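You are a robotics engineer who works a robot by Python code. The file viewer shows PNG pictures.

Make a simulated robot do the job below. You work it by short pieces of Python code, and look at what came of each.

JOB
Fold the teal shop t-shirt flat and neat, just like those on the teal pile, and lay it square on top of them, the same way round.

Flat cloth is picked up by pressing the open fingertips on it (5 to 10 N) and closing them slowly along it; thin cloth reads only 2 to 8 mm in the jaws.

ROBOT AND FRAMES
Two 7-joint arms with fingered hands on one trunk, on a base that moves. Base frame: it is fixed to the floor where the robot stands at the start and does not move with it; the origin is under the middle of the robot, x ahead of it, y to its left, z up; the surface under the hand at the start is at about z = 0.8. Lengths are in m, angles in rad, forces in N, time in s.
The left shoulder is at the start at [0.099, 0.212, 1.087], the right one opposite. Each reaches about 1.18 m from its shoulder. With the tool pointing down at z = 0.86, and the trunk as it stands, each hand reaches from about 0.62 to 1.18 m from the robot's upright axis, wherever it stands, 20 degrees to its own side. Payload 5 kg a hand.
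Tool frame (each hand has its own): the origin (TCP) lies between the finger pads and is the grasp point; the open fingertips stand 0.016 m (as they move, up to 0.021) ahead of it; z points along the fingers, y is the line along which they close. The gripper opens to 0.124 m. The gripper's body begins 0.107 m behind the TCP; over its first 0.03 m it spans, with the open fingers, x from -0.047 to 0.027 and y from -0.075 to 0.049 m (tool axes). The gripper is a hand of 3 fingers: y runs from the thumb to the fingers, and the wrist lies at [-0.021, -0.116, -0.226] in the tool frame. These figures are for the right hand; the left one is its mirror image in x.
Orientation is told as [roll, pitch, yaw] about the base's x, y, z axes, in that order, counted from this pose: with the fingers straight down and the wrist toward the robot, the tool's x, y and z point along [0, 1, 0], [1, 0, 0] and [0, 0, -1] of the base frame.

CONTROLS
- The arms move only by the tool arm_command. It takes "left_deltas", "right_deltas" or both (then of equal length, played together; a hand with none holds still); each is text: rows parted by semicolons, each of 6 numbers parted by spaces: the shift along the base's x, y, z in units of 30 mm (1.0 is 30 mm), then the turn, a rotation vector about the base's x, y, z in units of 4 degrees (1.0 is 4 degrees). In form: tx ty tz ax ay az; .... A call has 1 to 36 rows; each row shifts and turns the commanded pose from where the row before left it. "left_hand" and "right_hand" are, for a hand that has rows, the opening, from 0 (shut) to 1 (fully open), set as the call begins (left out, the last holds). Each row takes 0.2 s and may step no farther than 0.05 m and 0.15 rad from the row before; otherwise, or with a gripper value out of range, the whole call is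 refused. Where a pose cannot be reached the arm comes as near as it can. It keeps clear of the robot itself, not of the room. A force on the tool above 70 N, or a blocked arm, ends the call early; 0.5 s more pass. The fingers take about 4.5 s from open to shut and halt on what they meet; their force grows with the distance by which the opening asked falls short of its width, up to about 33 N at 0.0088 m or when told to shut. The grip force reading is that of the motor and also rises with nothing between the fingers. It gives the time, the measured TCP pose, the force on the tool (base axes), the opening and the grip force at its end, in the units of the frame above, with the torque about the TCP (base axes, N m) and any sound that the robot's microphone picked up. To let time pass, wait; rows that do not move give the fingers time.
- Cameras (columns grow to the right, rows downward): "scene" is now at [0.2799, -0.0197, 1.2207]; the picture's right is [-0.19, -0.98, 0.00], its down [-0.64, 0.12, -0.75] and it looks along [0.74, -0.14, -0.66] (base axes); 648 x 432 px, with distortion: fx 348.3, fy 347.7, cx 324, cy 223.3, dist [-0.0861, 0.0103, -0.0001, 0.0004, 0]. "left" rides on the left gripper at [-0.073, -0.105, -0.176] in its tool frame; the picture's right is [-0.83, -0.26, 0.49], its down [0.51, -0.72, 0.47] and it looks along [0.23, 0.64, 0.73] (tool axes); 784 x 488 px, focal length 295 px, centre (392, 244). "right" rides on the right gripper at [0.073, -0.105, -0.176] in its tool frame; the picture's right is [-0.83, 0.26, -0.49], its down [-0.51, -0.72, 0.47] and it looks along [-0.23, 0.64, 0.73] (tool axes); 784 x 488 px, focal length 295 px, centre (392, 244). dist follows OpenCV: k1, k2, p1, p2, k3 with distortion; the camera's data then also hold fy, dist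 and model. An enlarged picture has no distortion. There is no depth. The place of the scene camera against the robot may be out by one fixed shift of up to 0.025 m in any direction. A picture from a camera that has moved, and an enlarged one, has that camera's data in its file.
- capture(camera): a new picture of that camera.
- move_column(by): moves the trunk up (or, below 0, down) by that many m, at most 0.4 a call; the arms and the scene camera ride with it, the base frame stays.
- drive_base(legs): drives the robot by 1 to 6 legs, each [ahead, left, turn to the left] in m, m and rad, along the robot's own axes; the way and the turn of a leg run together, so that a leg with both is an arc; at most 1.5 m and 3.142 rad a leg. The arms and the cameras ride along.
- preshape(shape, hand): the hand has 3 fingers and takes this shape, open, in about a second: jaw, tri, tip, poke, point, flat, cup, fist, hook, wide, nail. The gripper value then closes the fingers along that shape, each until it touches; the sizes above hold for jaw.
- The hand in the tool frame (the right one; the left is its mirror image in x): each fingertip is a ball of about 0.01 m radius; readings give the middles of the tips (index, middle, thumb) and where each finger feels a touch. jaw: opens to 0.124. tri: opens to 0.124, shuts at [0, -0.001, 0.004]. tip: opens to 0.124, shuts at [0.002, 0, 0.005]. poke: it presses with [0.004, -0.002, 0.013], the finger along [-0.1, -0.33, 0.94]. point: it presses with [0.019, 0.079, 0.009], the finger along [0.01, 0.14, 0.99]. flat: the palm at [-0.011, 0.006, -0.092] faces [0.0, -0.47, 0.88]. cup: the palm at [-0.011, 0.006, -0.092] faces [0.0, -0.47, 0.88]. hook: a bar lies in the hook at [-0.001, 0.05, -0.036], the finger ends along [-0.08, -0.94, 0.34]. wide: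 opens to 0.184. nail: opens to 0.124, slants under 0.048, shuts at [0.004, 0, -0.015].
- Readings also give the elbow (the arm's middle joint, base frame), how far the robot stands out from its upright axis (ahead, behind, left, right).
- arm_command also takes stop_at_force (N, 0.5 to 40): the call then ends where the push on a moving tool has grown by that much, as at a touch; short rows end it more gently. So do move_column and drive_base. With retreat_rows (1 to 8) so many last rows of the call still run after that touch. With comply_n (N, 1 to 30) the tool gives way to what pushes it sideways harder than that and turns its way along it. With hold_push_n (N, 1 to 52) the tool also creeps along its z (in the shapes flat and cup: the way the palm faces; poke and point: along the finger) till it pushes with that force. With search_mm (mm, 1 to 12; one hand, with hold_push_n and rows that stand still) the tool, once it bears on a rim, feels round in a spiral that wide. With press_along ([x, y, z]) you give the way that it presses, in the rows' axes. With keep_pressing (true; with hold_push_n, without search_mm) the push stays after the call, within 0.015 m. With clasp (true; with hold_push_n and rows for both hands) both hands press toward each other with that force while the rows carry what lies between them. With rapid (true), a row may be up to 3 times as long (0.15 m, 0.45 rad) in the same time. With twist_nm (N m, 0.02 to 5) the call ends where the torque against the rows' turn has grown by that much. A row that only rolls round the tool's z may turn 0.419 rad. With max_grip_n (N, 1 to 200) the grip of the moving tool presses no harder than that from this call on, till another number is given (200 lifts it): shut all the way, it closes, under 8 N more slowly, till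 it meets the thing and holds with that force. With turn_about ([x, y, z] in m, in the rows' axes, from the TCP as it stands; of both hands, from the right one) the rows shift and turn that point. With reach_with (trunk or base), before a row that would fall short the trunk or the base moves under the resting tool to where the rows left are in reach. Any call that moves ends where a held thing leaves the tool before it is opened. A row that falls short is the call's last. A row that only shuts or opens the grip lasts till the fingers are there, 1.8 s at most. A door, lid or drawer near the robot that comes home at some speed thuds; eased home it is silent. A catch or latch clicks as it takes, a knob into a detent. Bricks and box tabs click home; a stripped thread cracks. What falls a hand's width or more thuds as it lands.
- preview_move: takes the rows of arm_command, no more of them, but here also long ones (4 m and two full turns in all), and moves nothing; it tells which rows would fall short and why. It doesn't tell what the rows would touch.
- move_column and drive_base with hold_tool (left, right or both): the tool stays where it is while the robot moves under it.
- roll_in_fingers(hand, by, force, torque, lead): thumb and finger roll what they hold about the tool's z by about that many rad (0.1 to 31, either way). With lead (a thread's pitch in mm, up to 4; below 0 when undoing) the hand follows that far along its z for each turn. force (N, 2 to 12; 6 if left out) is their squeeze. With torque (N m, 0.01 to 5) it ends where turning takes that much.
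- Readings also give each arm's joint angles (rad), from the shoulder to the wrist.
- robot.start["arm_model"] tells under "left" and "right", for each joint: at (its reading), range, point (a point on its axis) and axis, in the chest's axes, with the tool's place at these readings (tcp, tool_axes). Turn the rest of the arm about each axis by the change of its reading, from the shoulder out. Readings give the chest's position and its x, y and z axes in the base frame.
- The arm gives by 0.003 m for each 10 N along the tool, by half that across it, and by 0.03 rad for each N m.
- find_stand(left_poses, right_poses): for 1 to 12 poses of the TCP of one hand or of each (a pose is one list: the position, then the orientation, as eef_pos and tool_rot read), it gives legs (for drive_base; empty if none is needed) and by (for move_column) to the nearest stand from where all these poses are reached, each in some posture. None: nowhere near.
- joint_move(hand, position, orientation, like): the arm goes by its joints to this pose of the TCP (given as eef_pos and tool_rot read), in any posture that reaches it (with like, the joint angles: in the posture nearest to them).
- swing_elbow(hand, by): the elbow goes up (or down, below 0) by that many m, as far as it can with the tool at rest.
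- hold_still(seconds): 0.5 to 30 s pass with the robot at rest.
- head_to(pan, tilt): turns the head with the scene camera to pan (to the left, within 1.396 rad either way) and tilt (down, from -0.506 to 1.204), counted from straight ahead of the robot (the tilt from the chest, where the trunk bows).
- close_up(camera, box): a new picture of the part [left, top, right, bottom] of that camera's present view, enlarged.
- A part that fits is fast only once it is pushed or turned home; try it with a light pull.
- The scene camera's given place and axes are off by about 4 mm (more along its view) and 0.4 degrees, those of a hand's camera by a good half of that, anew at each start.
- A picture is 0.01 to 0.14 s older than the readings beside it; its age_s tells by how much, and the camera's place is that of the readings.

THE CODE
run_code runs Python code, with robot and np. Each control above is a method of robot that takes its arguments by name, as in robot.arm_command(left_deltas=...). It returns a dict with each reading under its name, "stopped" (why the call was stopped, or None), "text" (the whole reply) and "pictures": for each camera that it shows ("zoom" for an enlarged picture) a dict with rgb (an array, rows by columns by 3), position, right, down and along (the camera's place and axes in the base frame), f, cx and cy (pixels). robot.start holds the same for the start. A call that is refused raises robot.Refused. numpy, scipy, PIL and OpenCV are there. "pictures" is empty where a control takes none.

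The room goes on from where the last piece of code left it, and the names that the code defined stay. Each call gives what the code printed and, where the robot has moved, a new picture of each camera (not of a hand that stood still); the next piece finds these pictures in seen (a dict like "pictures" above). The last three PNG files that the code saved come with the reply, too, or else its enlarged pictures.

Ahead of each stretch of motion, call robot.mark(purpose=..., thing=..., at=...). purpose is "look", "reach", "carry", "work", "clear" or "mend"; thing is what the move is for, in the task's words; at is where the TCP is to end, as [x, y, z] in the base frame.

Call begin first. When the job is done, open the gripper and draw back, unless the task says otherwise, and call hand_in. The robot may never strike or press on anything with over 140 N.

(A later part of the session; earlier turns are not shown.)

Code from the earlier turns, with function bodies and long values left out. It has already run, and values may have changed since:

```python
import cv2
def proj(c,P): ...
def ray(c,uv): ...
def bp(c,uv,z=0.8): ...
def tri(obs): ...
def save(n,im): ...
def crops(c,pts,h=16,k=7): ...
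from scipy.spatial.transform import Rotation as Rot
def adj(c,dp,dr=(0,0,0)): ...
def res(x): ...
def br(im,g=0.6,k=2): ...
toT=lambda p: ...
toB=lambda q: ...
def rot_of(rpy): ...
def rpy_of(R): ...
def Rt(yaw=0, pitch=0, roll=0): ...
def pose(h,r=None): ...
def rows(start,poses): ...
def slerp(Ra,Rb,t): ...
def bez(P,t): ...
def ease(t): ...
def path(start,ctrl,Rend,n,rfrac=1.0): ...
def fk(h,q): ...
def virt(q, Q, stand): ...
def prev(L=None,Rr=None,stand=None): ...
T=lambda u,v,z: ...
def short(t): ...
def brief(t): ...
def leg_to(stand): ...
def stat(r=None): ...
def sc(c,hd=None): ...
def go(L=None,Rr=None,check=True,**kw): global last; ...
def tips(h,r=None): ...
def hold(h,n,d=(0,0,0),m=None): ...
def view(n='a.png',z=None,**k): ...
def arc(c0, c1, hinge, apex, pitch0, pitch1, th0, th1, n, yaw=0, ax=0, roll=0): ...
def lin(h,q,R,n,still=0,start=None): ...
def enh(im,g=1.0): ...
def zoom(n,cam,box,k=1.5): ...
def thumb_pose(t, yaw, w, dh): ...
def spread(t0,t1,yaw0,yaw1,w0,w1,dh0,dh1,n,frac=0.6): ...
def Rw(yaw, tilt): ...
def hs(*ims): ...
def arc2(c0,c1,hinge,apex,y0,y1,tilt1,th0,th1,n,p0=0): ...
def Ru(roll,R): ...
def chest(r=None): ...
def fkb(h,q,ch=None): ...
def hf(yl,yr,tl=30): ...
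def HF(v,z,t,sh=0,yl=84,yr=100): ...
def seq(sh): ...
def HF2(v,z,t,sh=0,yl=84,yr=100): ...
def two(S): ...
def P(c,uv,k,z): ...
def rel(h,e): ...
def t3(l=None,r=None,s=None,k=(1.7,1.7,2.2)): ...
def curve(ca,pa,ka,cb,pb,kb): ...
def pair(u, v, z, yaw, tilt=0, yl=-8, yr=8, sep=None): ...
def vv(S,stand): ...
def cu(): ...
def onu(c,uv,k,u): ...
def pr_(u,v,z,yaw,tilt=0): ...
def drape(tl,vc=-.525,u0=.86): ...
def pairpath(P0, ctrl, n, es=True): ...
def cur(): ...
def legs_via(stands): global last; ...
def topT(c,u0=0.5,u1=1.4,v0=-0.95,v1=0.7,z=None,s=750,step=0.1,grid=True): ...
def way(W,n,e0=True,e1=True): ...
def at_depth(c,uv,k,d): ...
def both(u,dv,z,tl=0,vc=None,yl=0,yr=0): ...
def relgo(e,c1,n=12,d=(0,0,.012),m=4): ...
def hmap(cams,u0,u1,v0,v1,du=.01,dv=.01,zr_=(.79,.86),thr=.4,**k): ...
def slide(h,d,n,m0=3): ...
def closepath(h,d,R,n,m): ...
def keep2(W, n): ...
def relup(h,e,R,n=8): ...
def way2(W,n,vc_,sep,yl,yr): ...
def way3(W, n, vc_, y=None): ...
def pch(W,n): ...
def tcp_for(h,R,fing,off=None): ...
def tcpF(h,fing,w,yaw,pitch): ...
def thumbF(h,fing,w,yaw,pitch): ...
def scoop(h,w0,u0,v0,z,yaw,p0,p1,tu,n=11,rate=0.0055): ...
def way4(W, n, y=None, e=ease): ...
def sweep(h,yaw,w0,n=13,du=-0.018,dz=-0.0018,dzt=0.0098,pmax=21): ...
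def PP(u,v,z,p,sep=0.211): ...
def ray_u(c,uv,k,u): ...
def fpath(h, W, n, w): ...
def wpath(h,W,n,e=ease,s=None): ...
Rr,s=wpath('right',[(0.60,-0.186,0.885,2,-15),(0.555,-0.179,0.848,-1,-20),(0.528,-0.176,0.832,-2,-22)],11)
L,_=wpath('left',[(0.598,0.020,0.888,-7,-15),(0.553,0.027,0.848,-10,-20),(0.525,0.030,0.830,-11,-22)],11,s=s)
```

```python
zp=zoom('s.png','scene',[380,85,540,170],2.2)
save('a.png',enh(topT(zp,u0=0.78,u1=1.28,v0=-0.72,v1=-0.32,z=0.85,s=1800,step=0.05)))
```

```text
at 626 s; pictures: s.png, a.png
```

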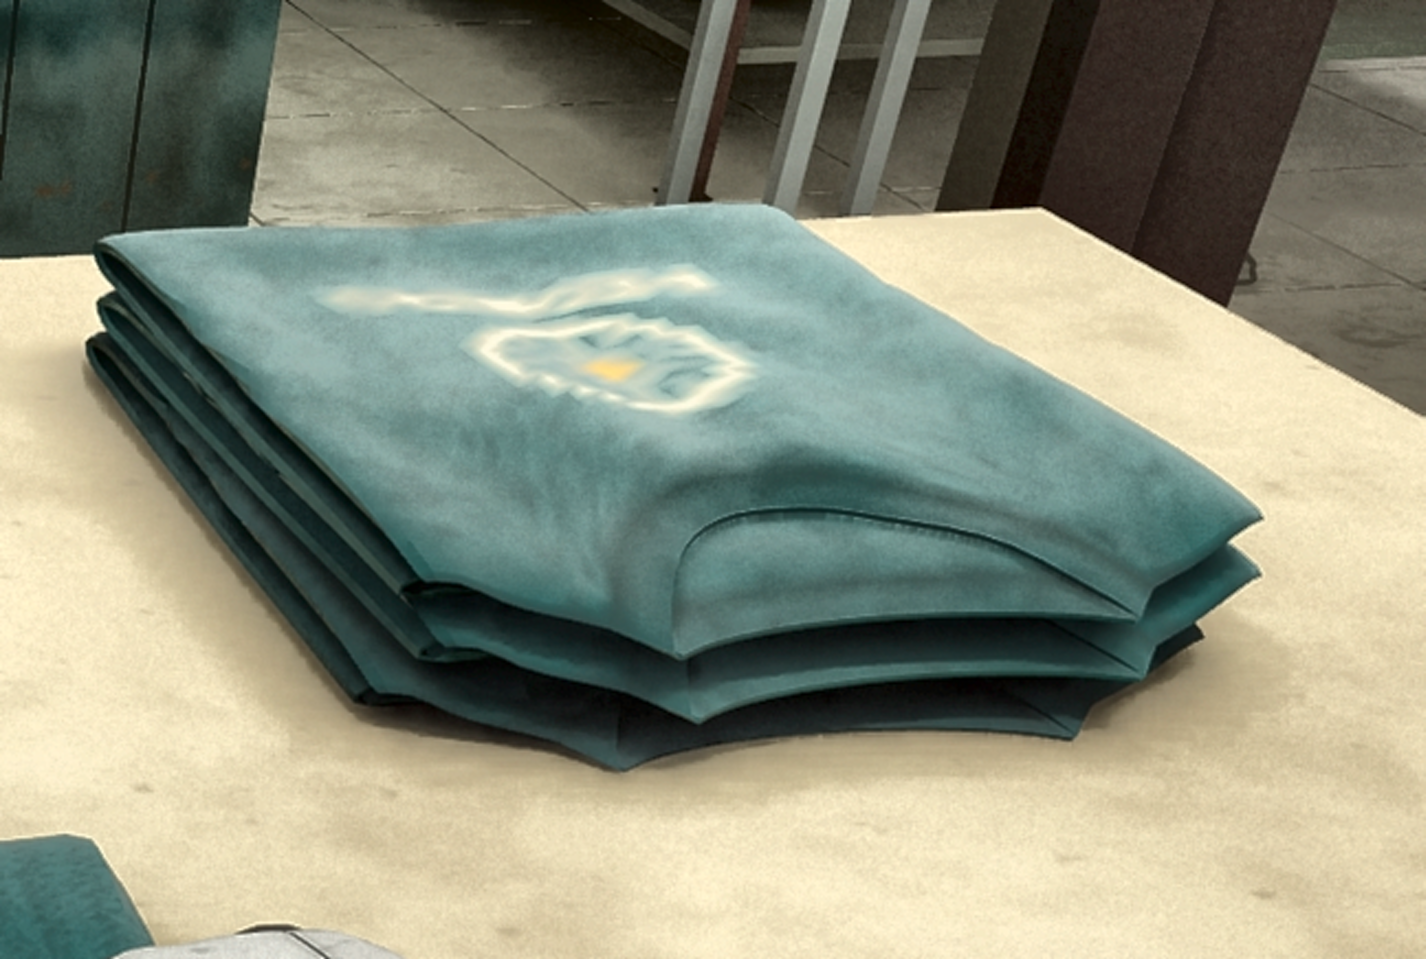

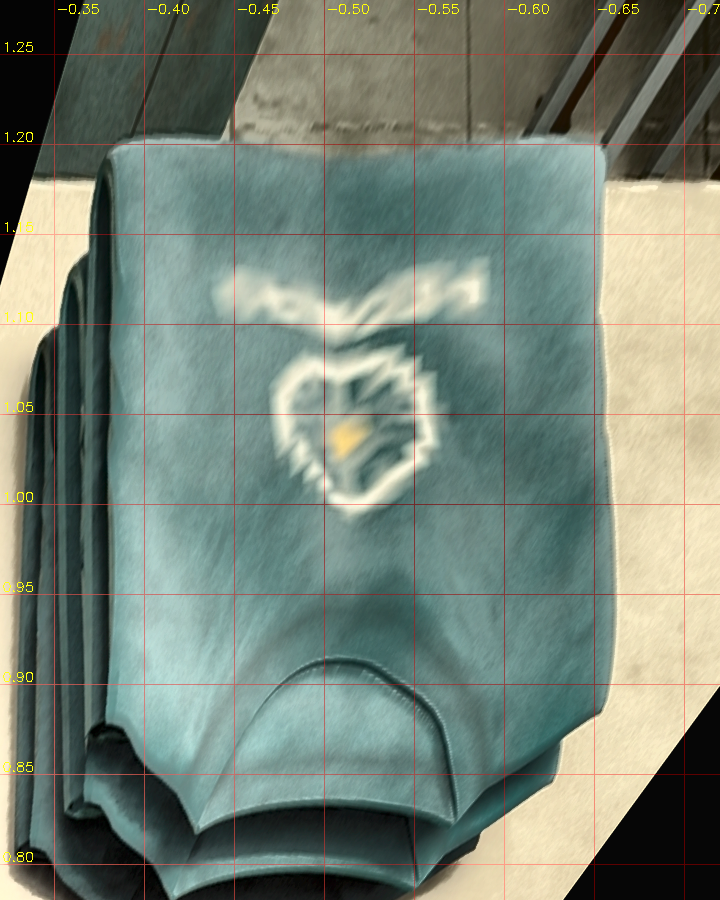

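```python
robot.mark(purpose='clear',thing='teal t-shirt: let go of the shoulders',at=list(map(float,T(0.53,0.025,0.89))))
S={}
for h,yaw in(('left',-11),('right',-2)):
    p,R=pose(h);sx=1 if h=='right' else -1
    f=toT(p+R@np.array([-0.004*sx,0.0103,0.005]))
    o=[tcpF(h,f+[-0.001*k,0,-0.0005*k],min(0.036,0.0055*k),yaw,-22+0.5*k) for k in range(1,8)]
    q=toT(o[-1][0])
    o+=path(o[-1],[T(q[0]-0.03,q[1],q[2]+0.002),T(q[0]-0.03,q[1],q[2]+0.05),T(q[0]+0.03,q[1]-0.008,0.90)],Rt(-8 if h=='left' else 0,-4),10)
    S[h]=o
print(brief(prev(S['left'],S['right'])))
go(S['left'],S['right'],left_hand=0.036/0.124,right_hand=0.036/0.124)
zs=zoom('s.png','scene',[230,140,440,300],2.2)
view('a.png',u0=0.45,u1=1.0,v0=-0.3,v1=0.2,s=1800,z=0.81)
```

```text
r:row 10 (row 10: joint 4 at its end (1 is at the shoulder); short by 0.009 m and 0.017
['right hand would fall short: row 10 (row 10: joint 4 at its end (1 is at the shoulder); short by 0.009 m and 0.017 rad; another posture of the arm reaches the last pose; with reach_with the robot looks for a place from which the rows are in reach)']
Traceback (most recent call last):
  File "code249", line 11, in <module>
    go(S['left'],S['right'],left_hand=0.036/0.124,right_hand=0.036/0.124)
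    ~~^^^^^^^^^^^^^^^^^^^^^^^^^^^^^^^^^^^^^^^^^^^^^^^^^^^^^^^^^^^^^^^^^^^
  File "code13", line 9, in go
    if 'every row' not in t: print(short(t));raise RuntimeError('not in reach')
                                             ^^^^^^^^^^^^^^^^^^^^^^^^^^^^^^^^^^
RuntimeError: not in reach
at 626 s; pictures: scene
```

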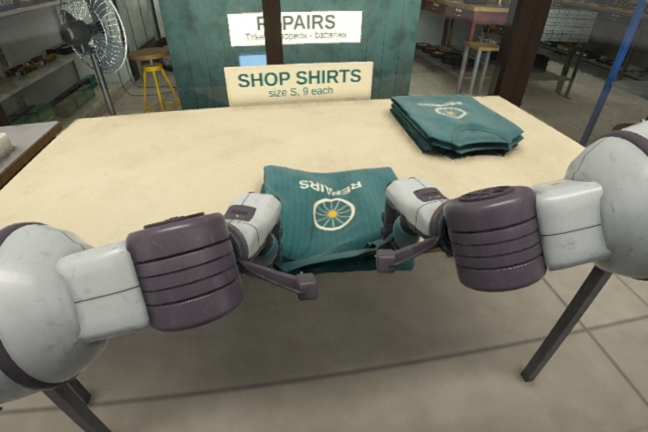

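```python
S={}
for h,yaw,y1 in(('left',-11,-8),('right',-2,3)):
    p,R=pose(h);sx=1 if h=='right' else -1
    f=toT(p+R@np.array([-0.004*sx,0.0103,0.005]))
    o=[tcpF(h,f+[-0.001*k,0,-0.0008*k],min(0.036,0.0055*k),yaw+(y1-yaw)*k/7,-22+1.3*k) for k in range(1,8)]
    q=toT(o[-1][0])
    o+=path(o[-1],[T(q[0]-0.03,q[1],q[2]+0.002),T(q[0]-0.025,q[1],q[2]+0.05),T(q[0]+0.03,q[1]-0.008,0.90)],Rt(y1,-2),10,0.4)
    S[h]=o
print(brief(prev(S['left'],S['right'])))
go(S['left'],S['right'],left_hand=0.036/0.124,right_hand=0.036/0.124)
zs=zoom('s.png','scene',[230,140,440,300],2.2)
view('a.png',u0=0.45,u1=1.0,v0=-0.3,v1=0.2,s=1800,z=0.81)
```

```text
OK
t 629.6 stopped None
left [0.5296 0.0233 0.9008] ypr [-8.  -2.1  0.2] F [-0.6 -0.1  0. ] w 0.0358 g 0.1 q [2.03, 0.51, -1.306, 2.093, 0.88, -1.574, 1.201] elb [0.31 0.48 1.02]
right [ 0.5316 -0.1863  0.9004] ypr [ 2.9 -2.3 -0.2] F [-0.4 -0.5 -0.7] w 0.0355 g 0.0 q [-0.332, 1.955, 0.97, 2.306, 1.042, -1.166, 1.318] elb [ 0.21 -0.6   1.19]
base [-0.1569 -0.0001] 7.7 chest [-0.0755  0.0096  1.0988]
at 630 s; pictures: scene, right, left, s.png, a.png
```

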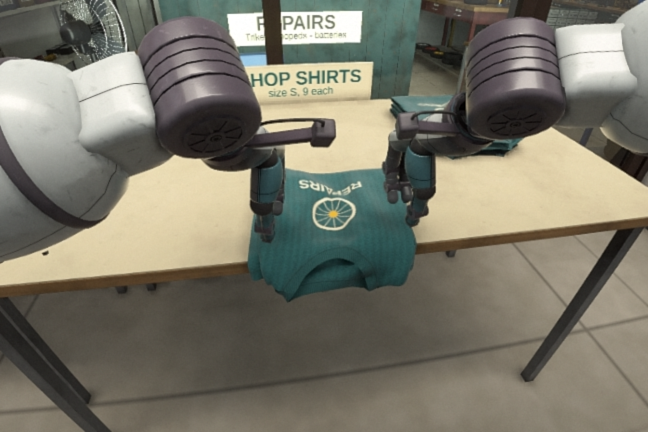

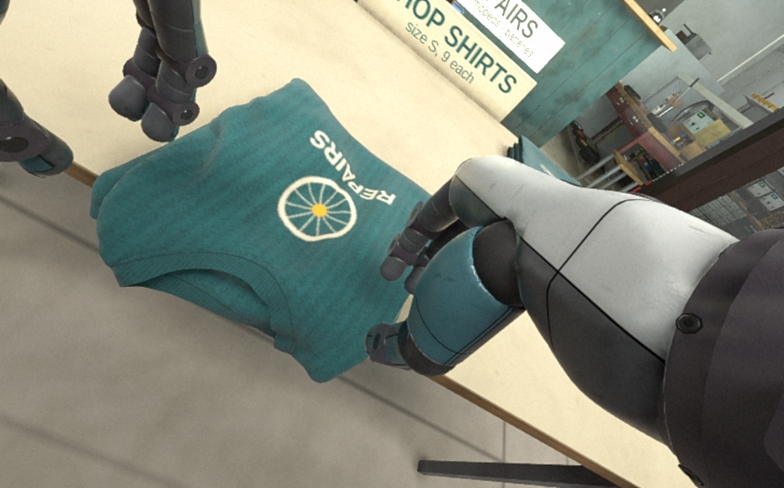

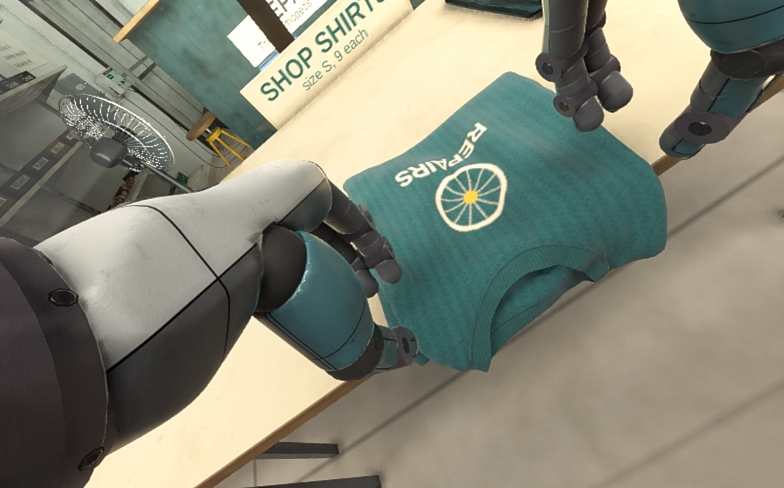

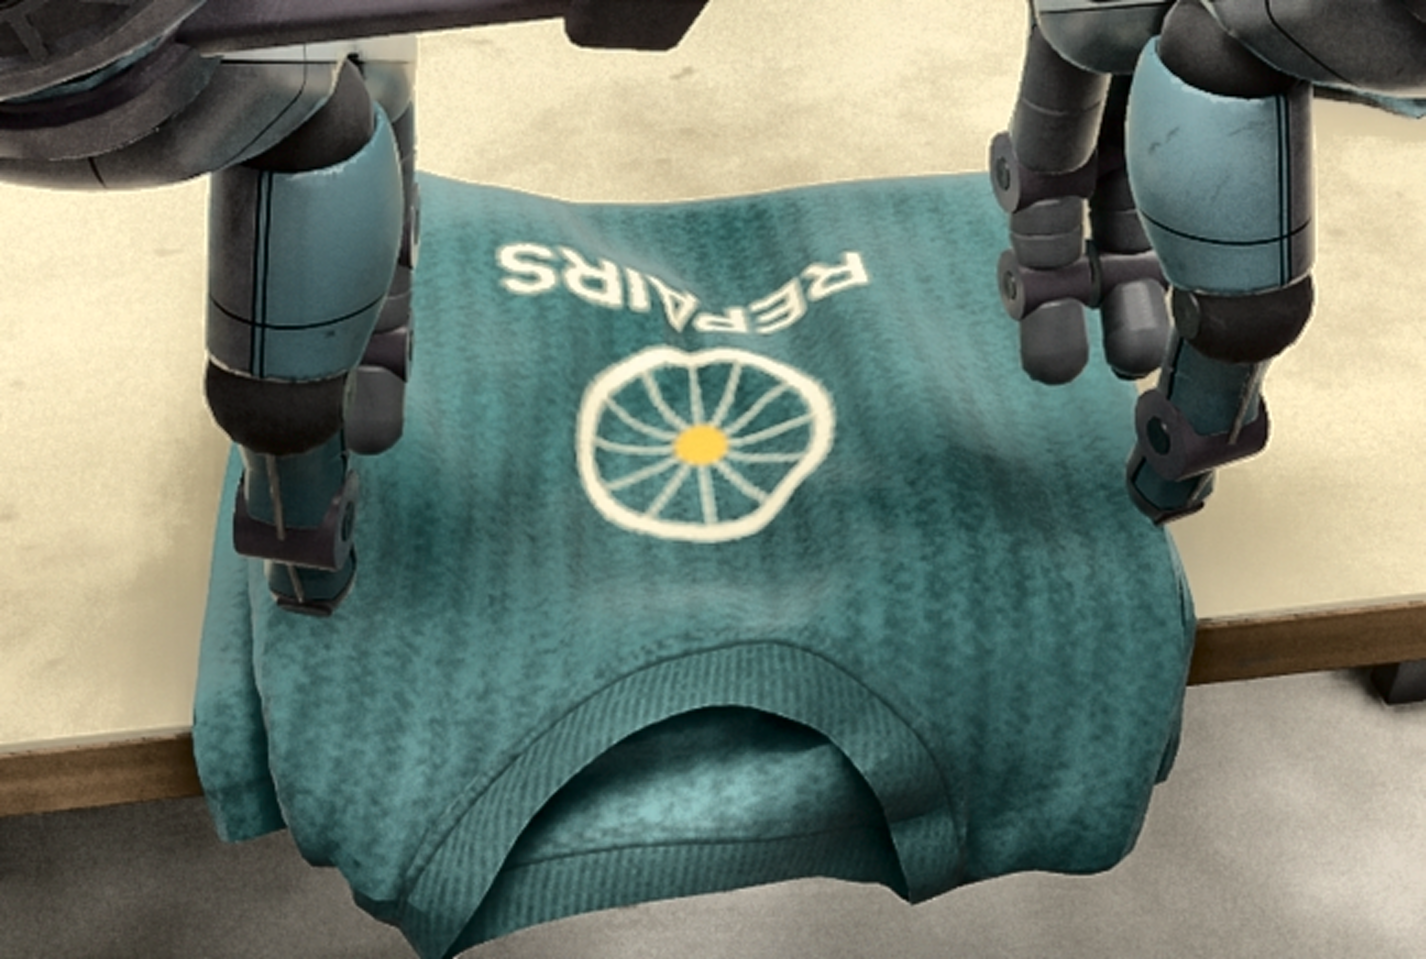

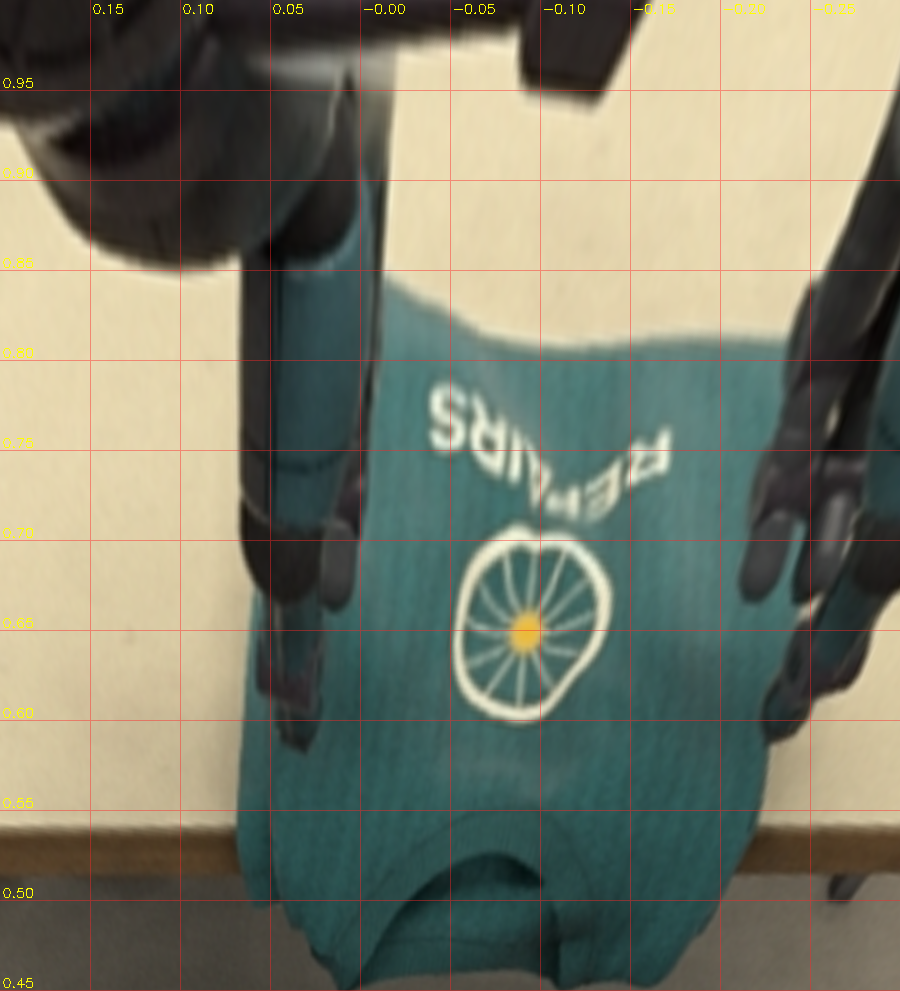

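```python
robot.mark(purpose='look',thing='floor to the right, before side-stepping to the pile',at=list(map(float,pose('right')[0])))
r=robot.head_to(pan=-1.35,tilt=0.8)
c=robot.capture(camera='scene')['pictures']['scene'];save('h.png',cv2.resize(c['rgb'],None,fx=2,fy=2))
last=r;c=sc(c)
for uv in [(10,420),(324,420),(640,420),(10,220),(324,220),(640,220)]:print(uv,P(c,uv,1,0.0).round(2))
```

```text
(10, 420) [1.09 0.07 0.  ]
(324, 420) [ 0.15 -0.33  0.  ]
(640, 420) [-0.84 -0.66  0.  ]
(10, 220) [ 1.96 -0.57  0.  ]
(324, 220) [ 0.46 -1.15  0.  ]
(640, 220) [-1.06 -1.73  0.  ]
at 631 s; pictures: scene, h.png
```

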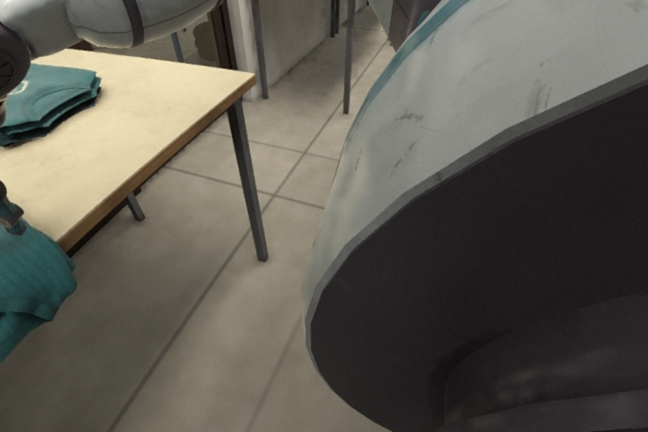

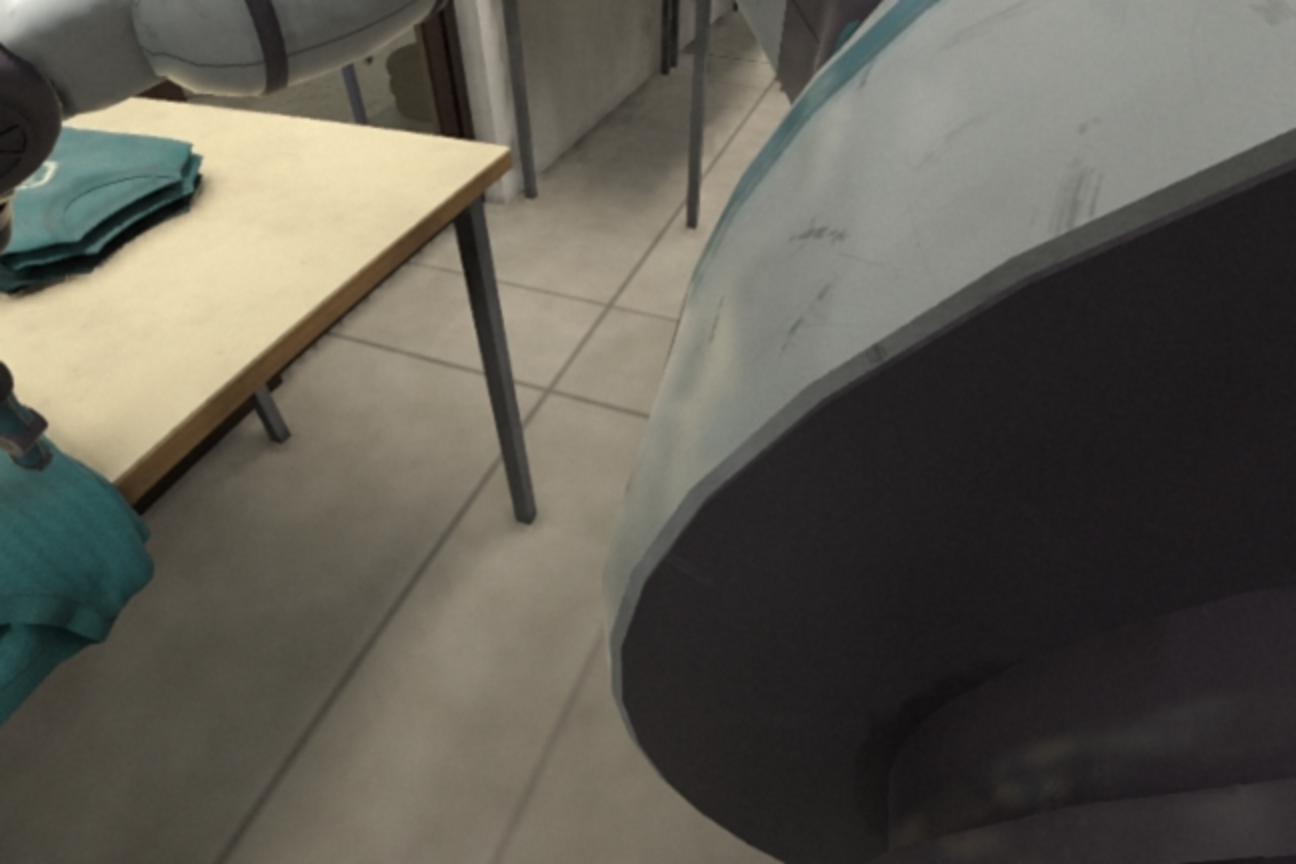

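```python
last=robot.head_to(pan=-0.28,tilt=0.65)
L=path(pose('left'),[T(0.60,0.01,0.905),T(0.641,0.002,0.88),T(0.641,0.002,0.832)],Rt(-10,0),8)
Rr=path(pose('right'),[T(0.59,-0.187,0.905),T(0.621,-0.188,0.88),T(0.621,-0.188,0.832)],Rt(-1,0),8)
robot.mark(purpose='carry',thing='folded teal t-shirt: slide it along the table to the front of the teal pile',at=list(map(float,T(0.631,-0.424,0.82))))
go(L,Rr)
def turnslide(h,d,dy,n,m0):
    p,R=pose(h);return [(p,R)]*m0+[(p+toB(d)*ease((i+1)/n),Rot.from_euler('z',np.radians(dy)*ease((i+1)/n)).as_matrix()@R) for i in range(n)]
go(turnslide('left',(-0.0105,-0.02,0),6.4,4,7),turnslide('right',(0.0105,-0.021,0),6.4,4,7),hold_push_n=4,press_along=[0,0,-1],keep_pressing=True)
print(tips('left'),tips('right'))
zs=zoom('s.png','scene',[230,140,440,300],2.2)
```

```text
t 635.2 stopped None
left [0.6409 0.0018 0.8318] ypr [-10.1  -0.1   0.1] F [-0.9  0.1  0.1] w 0.0358 g 0.0 q [1.983, 0.4, -1.361, 1.752, 0.846, -1.375, 1.018] elb [0.33 0.43 1.  ]
right [ 0.6208 -0.1877  0.8319] ypr [-0.8 -0.1  0.4] F [ 0.1 -0.6  0. ] w 0.0355 g 0.0 q [-0.487, 2.093, 0.946, 2.059, 1.004, -1.033, 1.358] elb [ 0.27 -0.56  1.18]
base [-0.1569 -0.0001] 7.7 chest [-0.0755  0.0097  1.0985]
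t 638.2 stopped None
left [ 0.6307 -0.0176  0.8227] ypr [-3.5 -0.2 -0.1] F [-0.3  0.9  2.5] w 0.0346 g 0.1 q [1.965, 0.351, -1.368, 1.763, 0.778, -1.466, 1.162] elb [0.34 0.41 0.98]
right [ 0.6309 -0.2082  0.8238] ypr [ 5.4 -0.1  0.3] F [-0.8  0.9  2.5] w 0.0362 g 0.1 q [-0.482, 2.053, 0.92, 2.018, 1.038, -0.923, 1.187] elb [ 0.25 -0.57  1.18]
base [-0.1569 -0.0001] 7.8 chest [-0.0761  0.0101  1.0987]
[[ 0.6577 -0.0269  0.8163]
 [ 0.6592 -0.0029  0.8175]
 [ 0.6029 -0.0145  0.819 ]] [[ 0.6578 -0.1973  0.8186]
 [ 0.6594 -0.2217  0.8189]
 [ 0.6022 -0.2106  0.8195]]
at 639 s; pictures: scene, right, left, s.png
```

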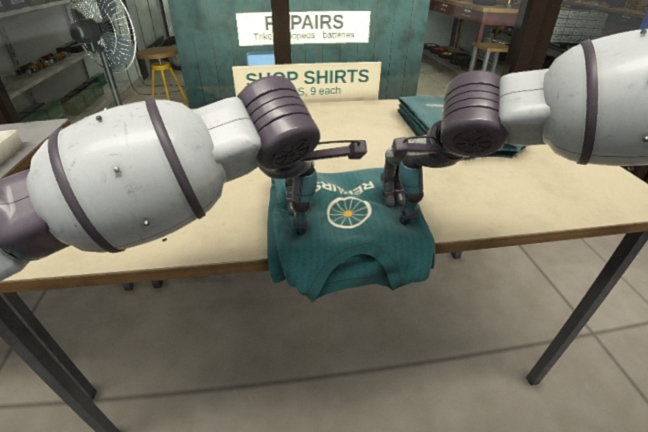

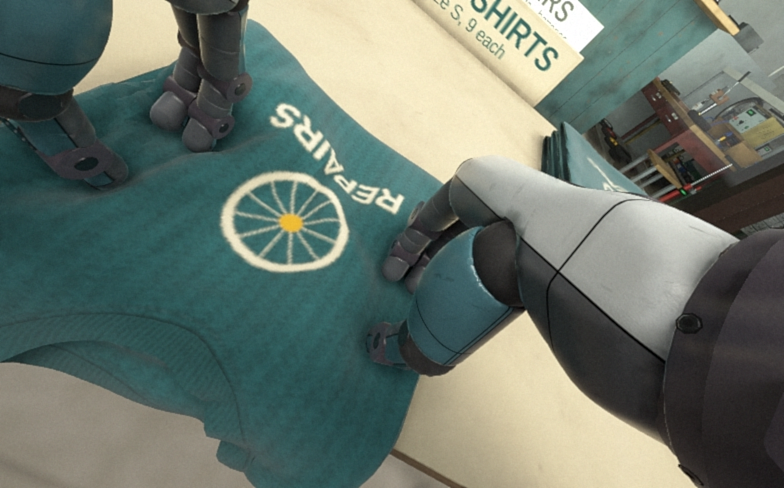

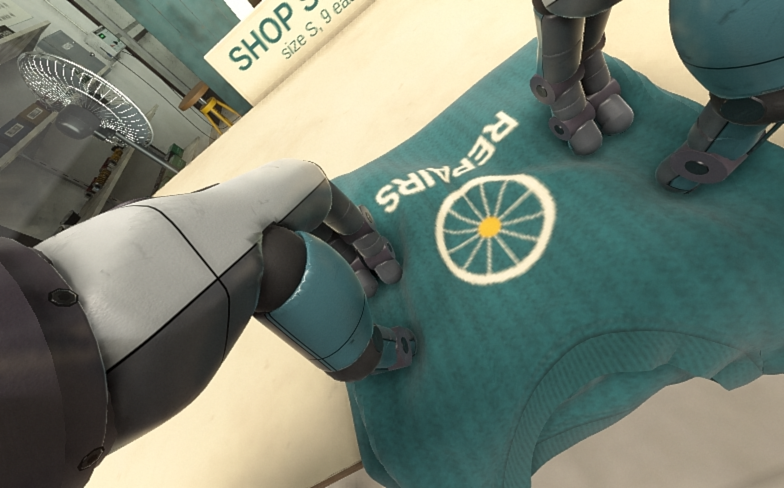

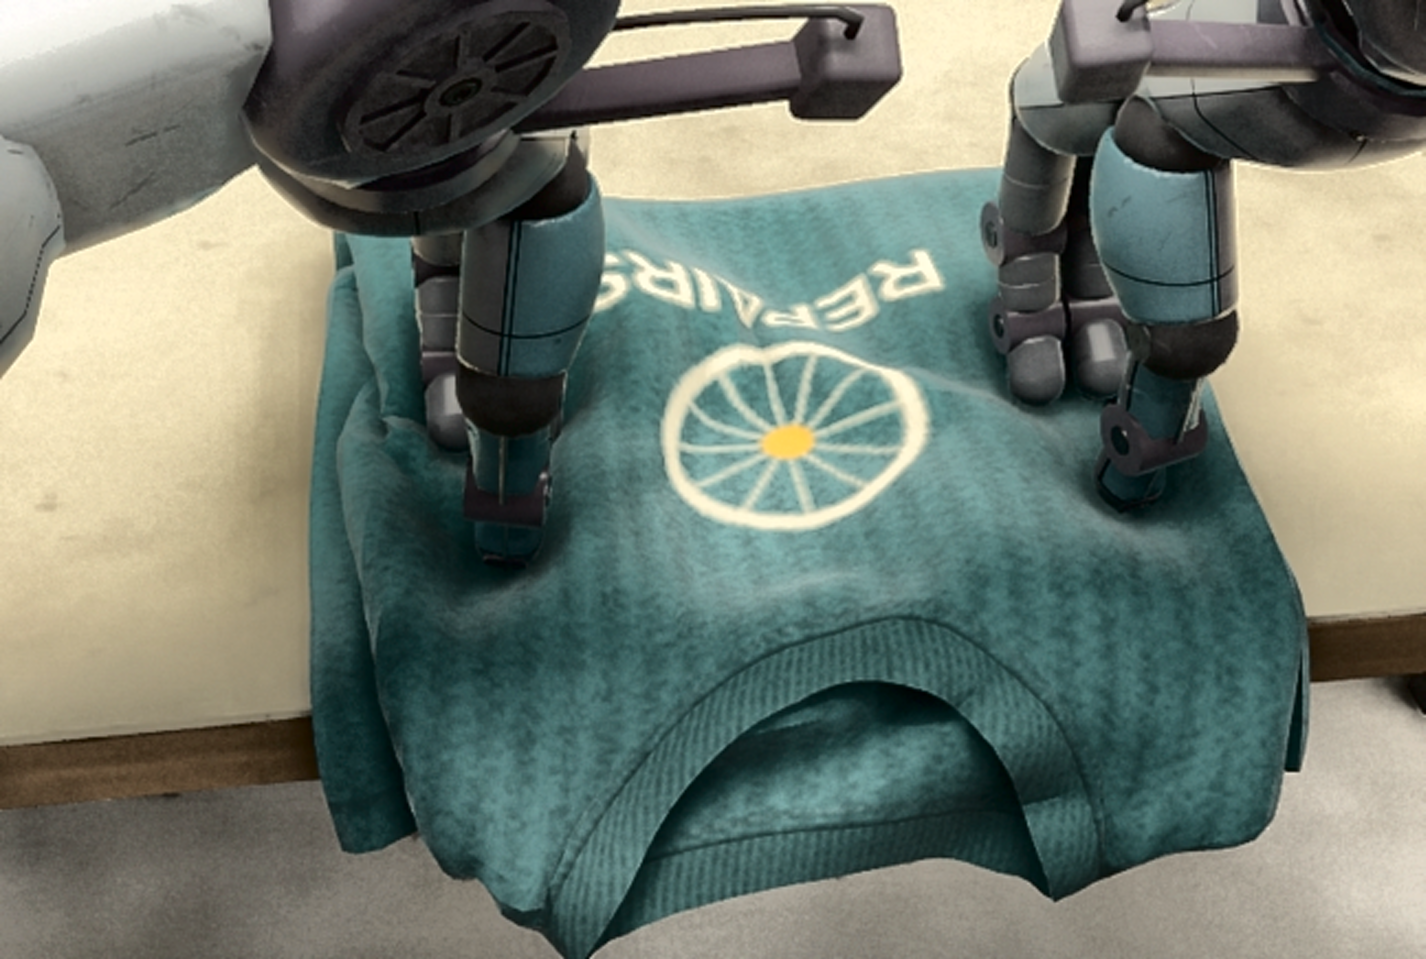

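```python
print('hem L edge',P(zs,(312,700),2.2,0.80),P(zs,(318,420),2.2,0.805),P(zs,(335,270),2.2,0.805))
print('R edge',P(zs,(1305,620),2.2,0.80),P(zs,(1215,400),2.2,0.82))
print('hub',P(zs,(787,441),2.2,0.803))
print(last['text'][-900:])
```

```text
hem L edge [0.555  0.0474 0.8   ] [0.6861 0.0437 0.805 ] [0.7817 0.0364 0.805 ]
R edge [ 0.5505 -0.2475  0.8   ] [ 0.6374 -0.2478  0.82  ]
hub [ 0.6564 -0.11    0.803 ]
, 0.2702, 0.985]
right_eef_pos: [0.5208, -0.4125, 0.8238]
right_tool_rot: [0.005, -0.002, -0.257]
right_wrist_force: [-0.5, 1.1, 2.5]
right_still pressing with: 4
right_wrist_torque: [0.07, -0.13, 0.05]
right_grip_width: 0.0362
right_grasp_force: 0.1
right_shape: jaw
right_fingertips: [[0.0082, 0.0278, 0.0053], [-0.0162, 0.0271, 0.0049], [0.0002, -0.0288, 0.0042]]
right_joint angles: [-0.482, 2.053, 0.92, 2.018, 1.038, -0.923, 1.187]
right_elbow: [0.0409, -0.626, 1.1772]
left joints allow a turn about the tool's z of: [3.665, -2.094]
right joints allow a turn about the tool's z of: [2.094, -3.665]
trunk travel left (down, up): [-0.276, 0.288]
robot x, y, heading: [-0.1473, 0.0539, -0.215]
stands out: [0.86, 0.3, 0.42, 0.72]
chest position: [-0.068, 0.0357, 1.0987]
chest axes: [[0.7892, -0.173, -0.5893], [0.2139, 0.9769, -0.0004], [0.5757, -0.1257, 0.8079]]
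head pan, tilt: [-0.279, 0.651]
at 639 s; pictures: none, as the robot has not moved
```

```python
last=robot.drive_base(legs=[leg_to((-0.157,-0.412,7.8))]);stat()
print(tips('left'),tips('right'))
zs=zoom('s.png','scene',[220,80,460,300],2.2)
```

```text
t 645.5 stopped None
left [ 0.6299 -0.4479  0.8212] ypr [-4.  -0.2  0. ] F [-0.5  0.5  2.5] w 0.0307 g 1.1 q [1.963, 0.351, -1.37, 1.763, 0.777, -1.464, 1.162] elb [ 0.34 -0.01  0.99]
right [ 0.6286 -0.6384  0.8228] ypr [ 4.8 -0.1  0.3] F [-0.2  0.2  2.6] w 0.0281 g 0.8 q [-0.482, 2.053, 0.92, 2.018, 1.037, -0.923, 1.189] elb [ 0.25 -1.    1.18]
base [-0.1588 -0.4246] 7.2 chest [-0.0761 -0.4143  1.0986]
[[ 0.6526 -0.4576  0.8165]
 [ 0.6551 -0.4351  0.8175]
 [ 0.606  -0.4467  0.8184]] [[ 0.6515 -0.6283  0.8185]
 [ 0.6539 -0.6531  0.8186]
 [ 0.6061 -0.6405  0.8187]]
at 646 s; pictures: scene, right, left, s.png
```

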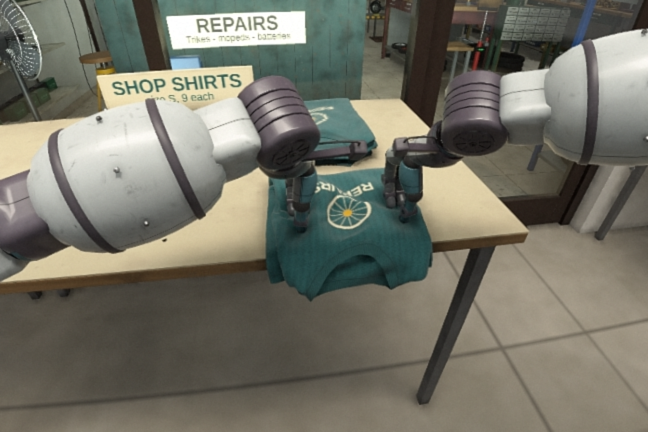

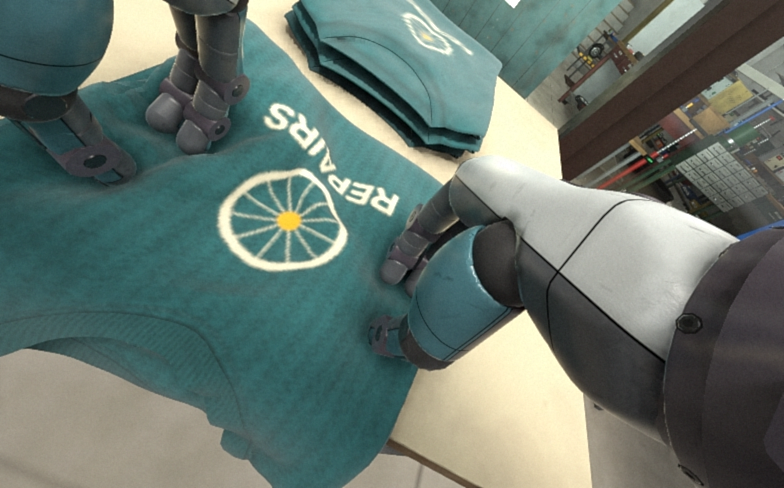

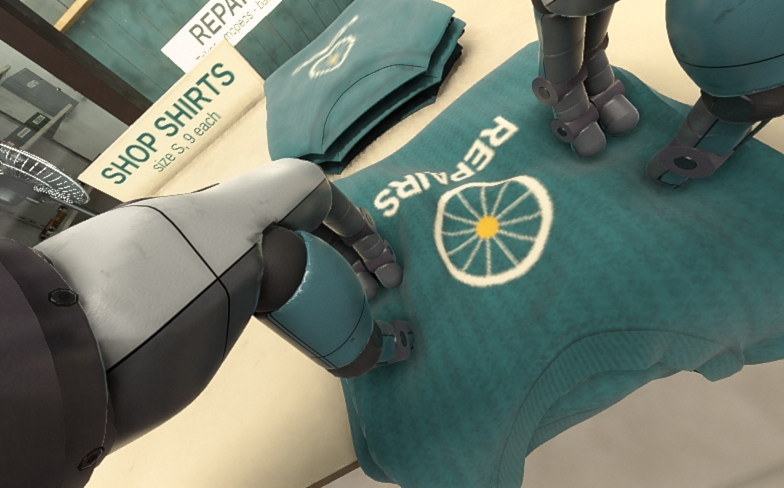

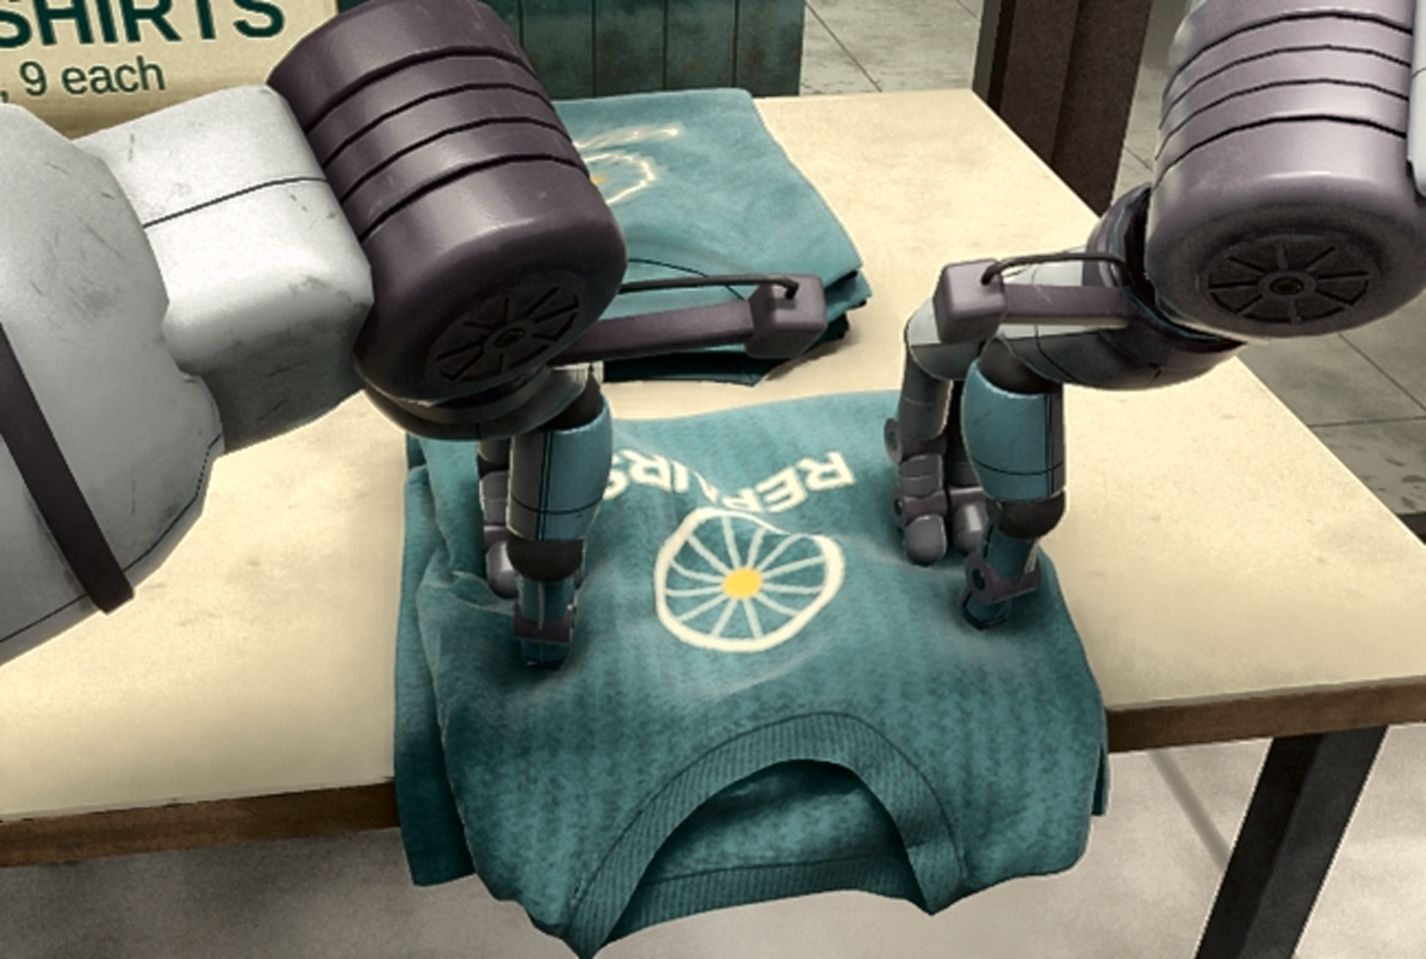

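```python
print('hem L edge',P(zs,(394,770),2.2,0.80),P(zs,(402,560),2.2,0.805),P(zs,(406,440),2.2,0.805))
print('R edge',P(zs,(1107,710),2.2,0.80),P(zs,(1045,560),2.2,0.82))
print('hub',P(zs,(742,583),2.2,0.803))
zl=zoom('l.png','left',[240,0,640,260],1.7)
zr=zoom('r.png','right',[180,0,580,260],1.7)
```

```text
hem L edge [ 0.5561 -0.3789  0.8   ] [ 0.6941 -0.385   0.805 ] [ 0.8043 -0.3891  0.805 ]
R edge [ 0.5508 -0.6736  0.8   ] [ 0.6317 -0.6733  0.82  ]
hub [ 0.6565 -0.5396  0.803 ]
at 647 s; pictures: l.png, r.png
```

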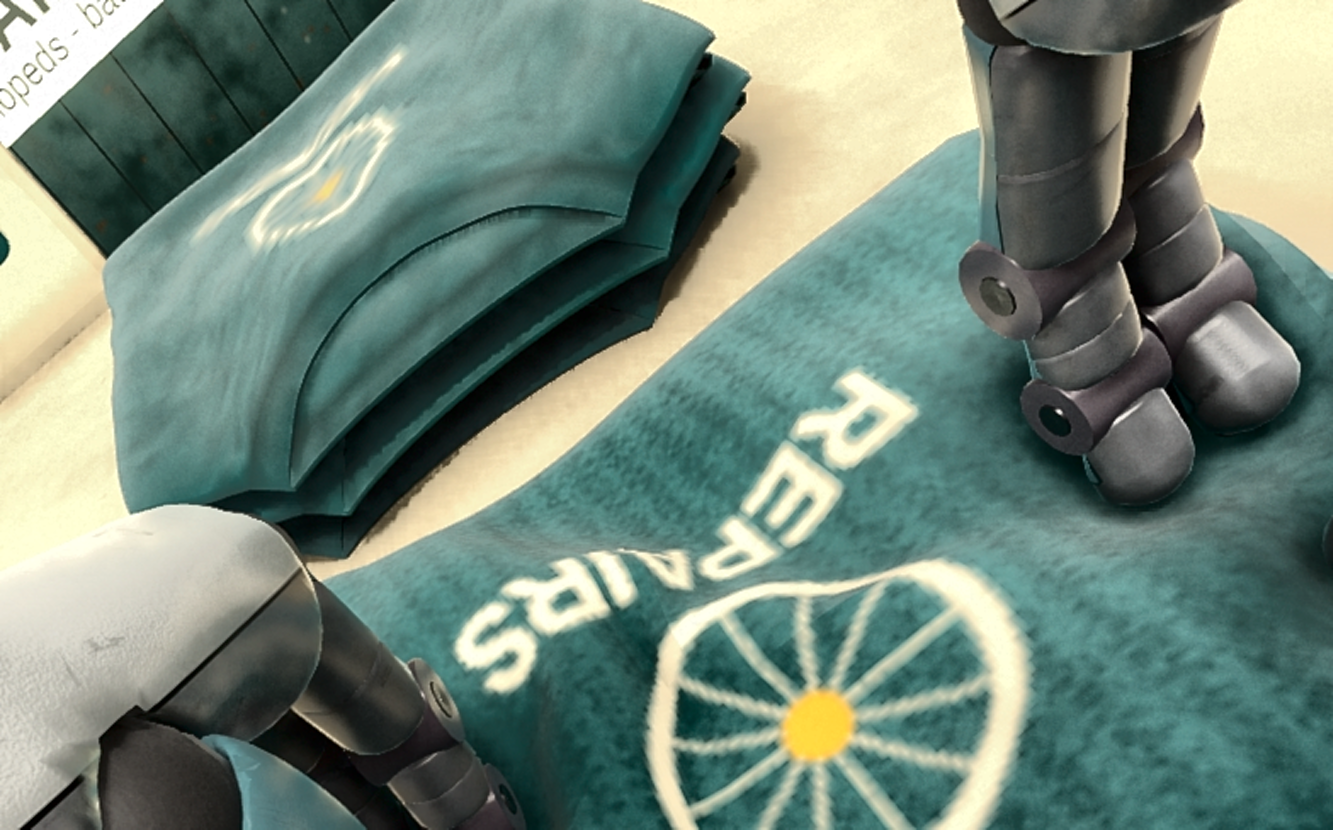

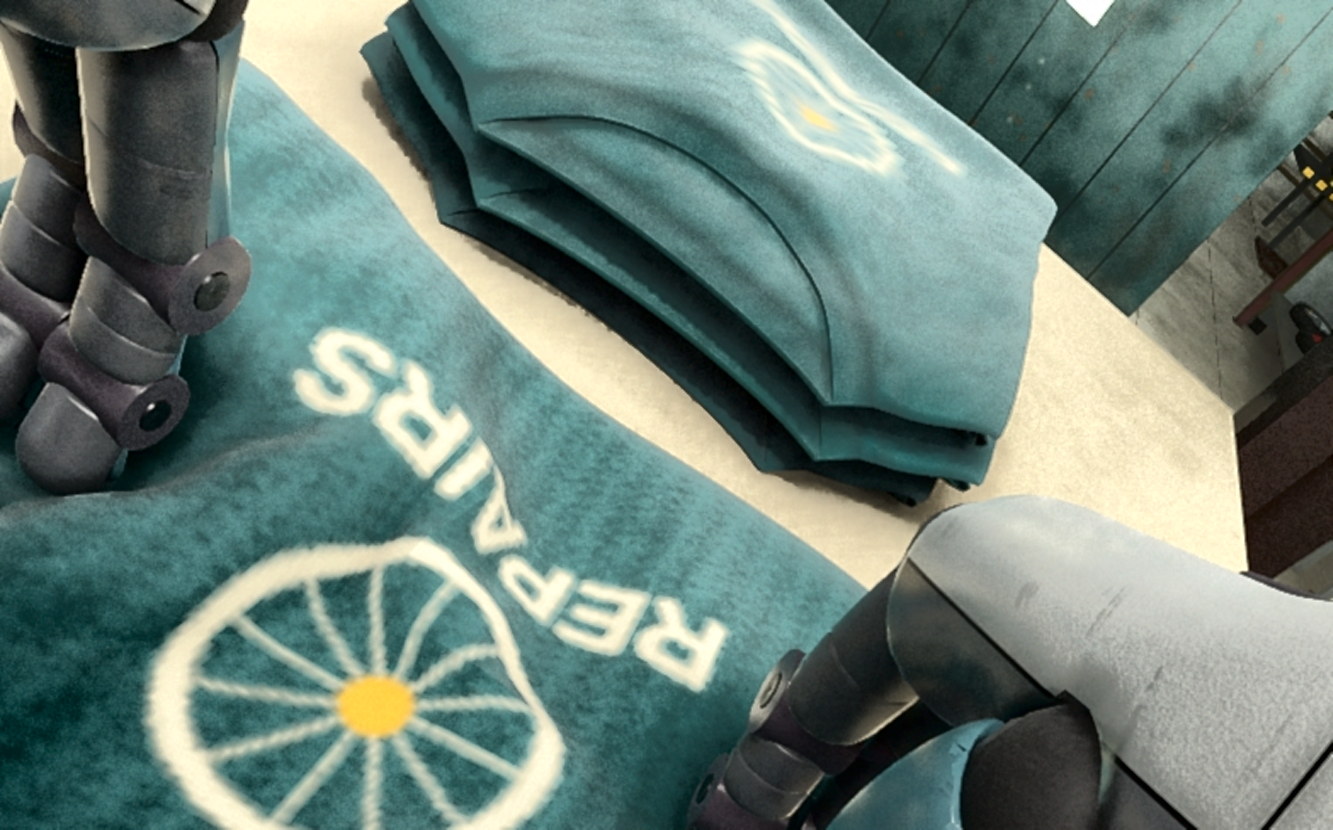

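```python
print('top L tip',t3((295,490),(477,128),None))
print('top R tip',t3((625,222),(826,404),None))
print('mid L tip',t3((350,515),(477,205),None))
print('mid R tip',t3((668,255),(815,458),None))
print('bot L tip',t3((345,557),(441,222),None))
print('bot R tip',t3((652,328),(762,470),None))
print('top R corner',t3((714,38),(993,440),None))
print('pile hub',t3((325,188),(815,120),None))
print('pile far R',P(zr,(1055,208),1.7,0.853),P(zs,(748,92),2.2,0.853))
print('fold R top',[P(zl,(955,138),1.7,z) for z in (0.82,0.83,0.84)])
print('fold L top',[P(zr,(245,60),1.7,z) for z in (0.82,0.83,0.84)])
print('fold mid',[P(zr,(560,385),1.7,z) for z in (0.805,0.812,0.82)])
print('hub',t3((818,725),(376,706),(742,583)))
```

```text
top L tip (array([ 0.8712, -0.4371,  0.8225]), array([0.0003, 0.0003]))
top R tip (array([ 0.8749, -0.5956,  0.822 ]), array([0.0003, 0.0003]))
mid L tip (array([ 0.8665, -0.4475,  0.8018]), array([0.0001, 0.0001]))
mid R tip (array([ 0.8757, -0.6053,  0.8007]), array([0.0004, 0.0004]))
bot L tip (array([ 0.8838, -0.4298,  0.7769]), array([0.0004, 0.0004]))
bot R tip (array([ 0.8904, -0.5915,  0.7717]), array([0.001, 0.001]))
top R corner (array([ 0.9209, -0.6635,  0.8334]), array([0., 0.]))
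pile hub (array([ 1.0992, -0.5131,  0.8288]), array([0.0003, 0.0003]))
pile far R [ 1.1779 -0.6491  0.853 ] [ 1.1854 -0.6483  0.853 ]
fold R top [array([ 0.7914, -0.6722,  0.82  ]), array([ 0.7762, -0.6633,  0.83  ]), array([ 0.761 , -0.6544,  0.84  ])]
fold L top [array([ 0.8169, -0.3841,  0.82  ]), array([ 0.8002, -0.3948,  0.83  ]), array([ 0.7836, -0.4055,  0.84  ])]
fold mid [array([ 0.8022, -0.5166,  0.805 ]), array([ 0.792 , -0.5188,  0.812 ]), array([ 0.7803, -0.5212,  0.82  ])]
hub (array([ 0.6553, -0.5395,  0.8021]), array([0.0019, 0.0023, 0.0014]))
at 647 s; pictures: none, as the robot has not moved
```

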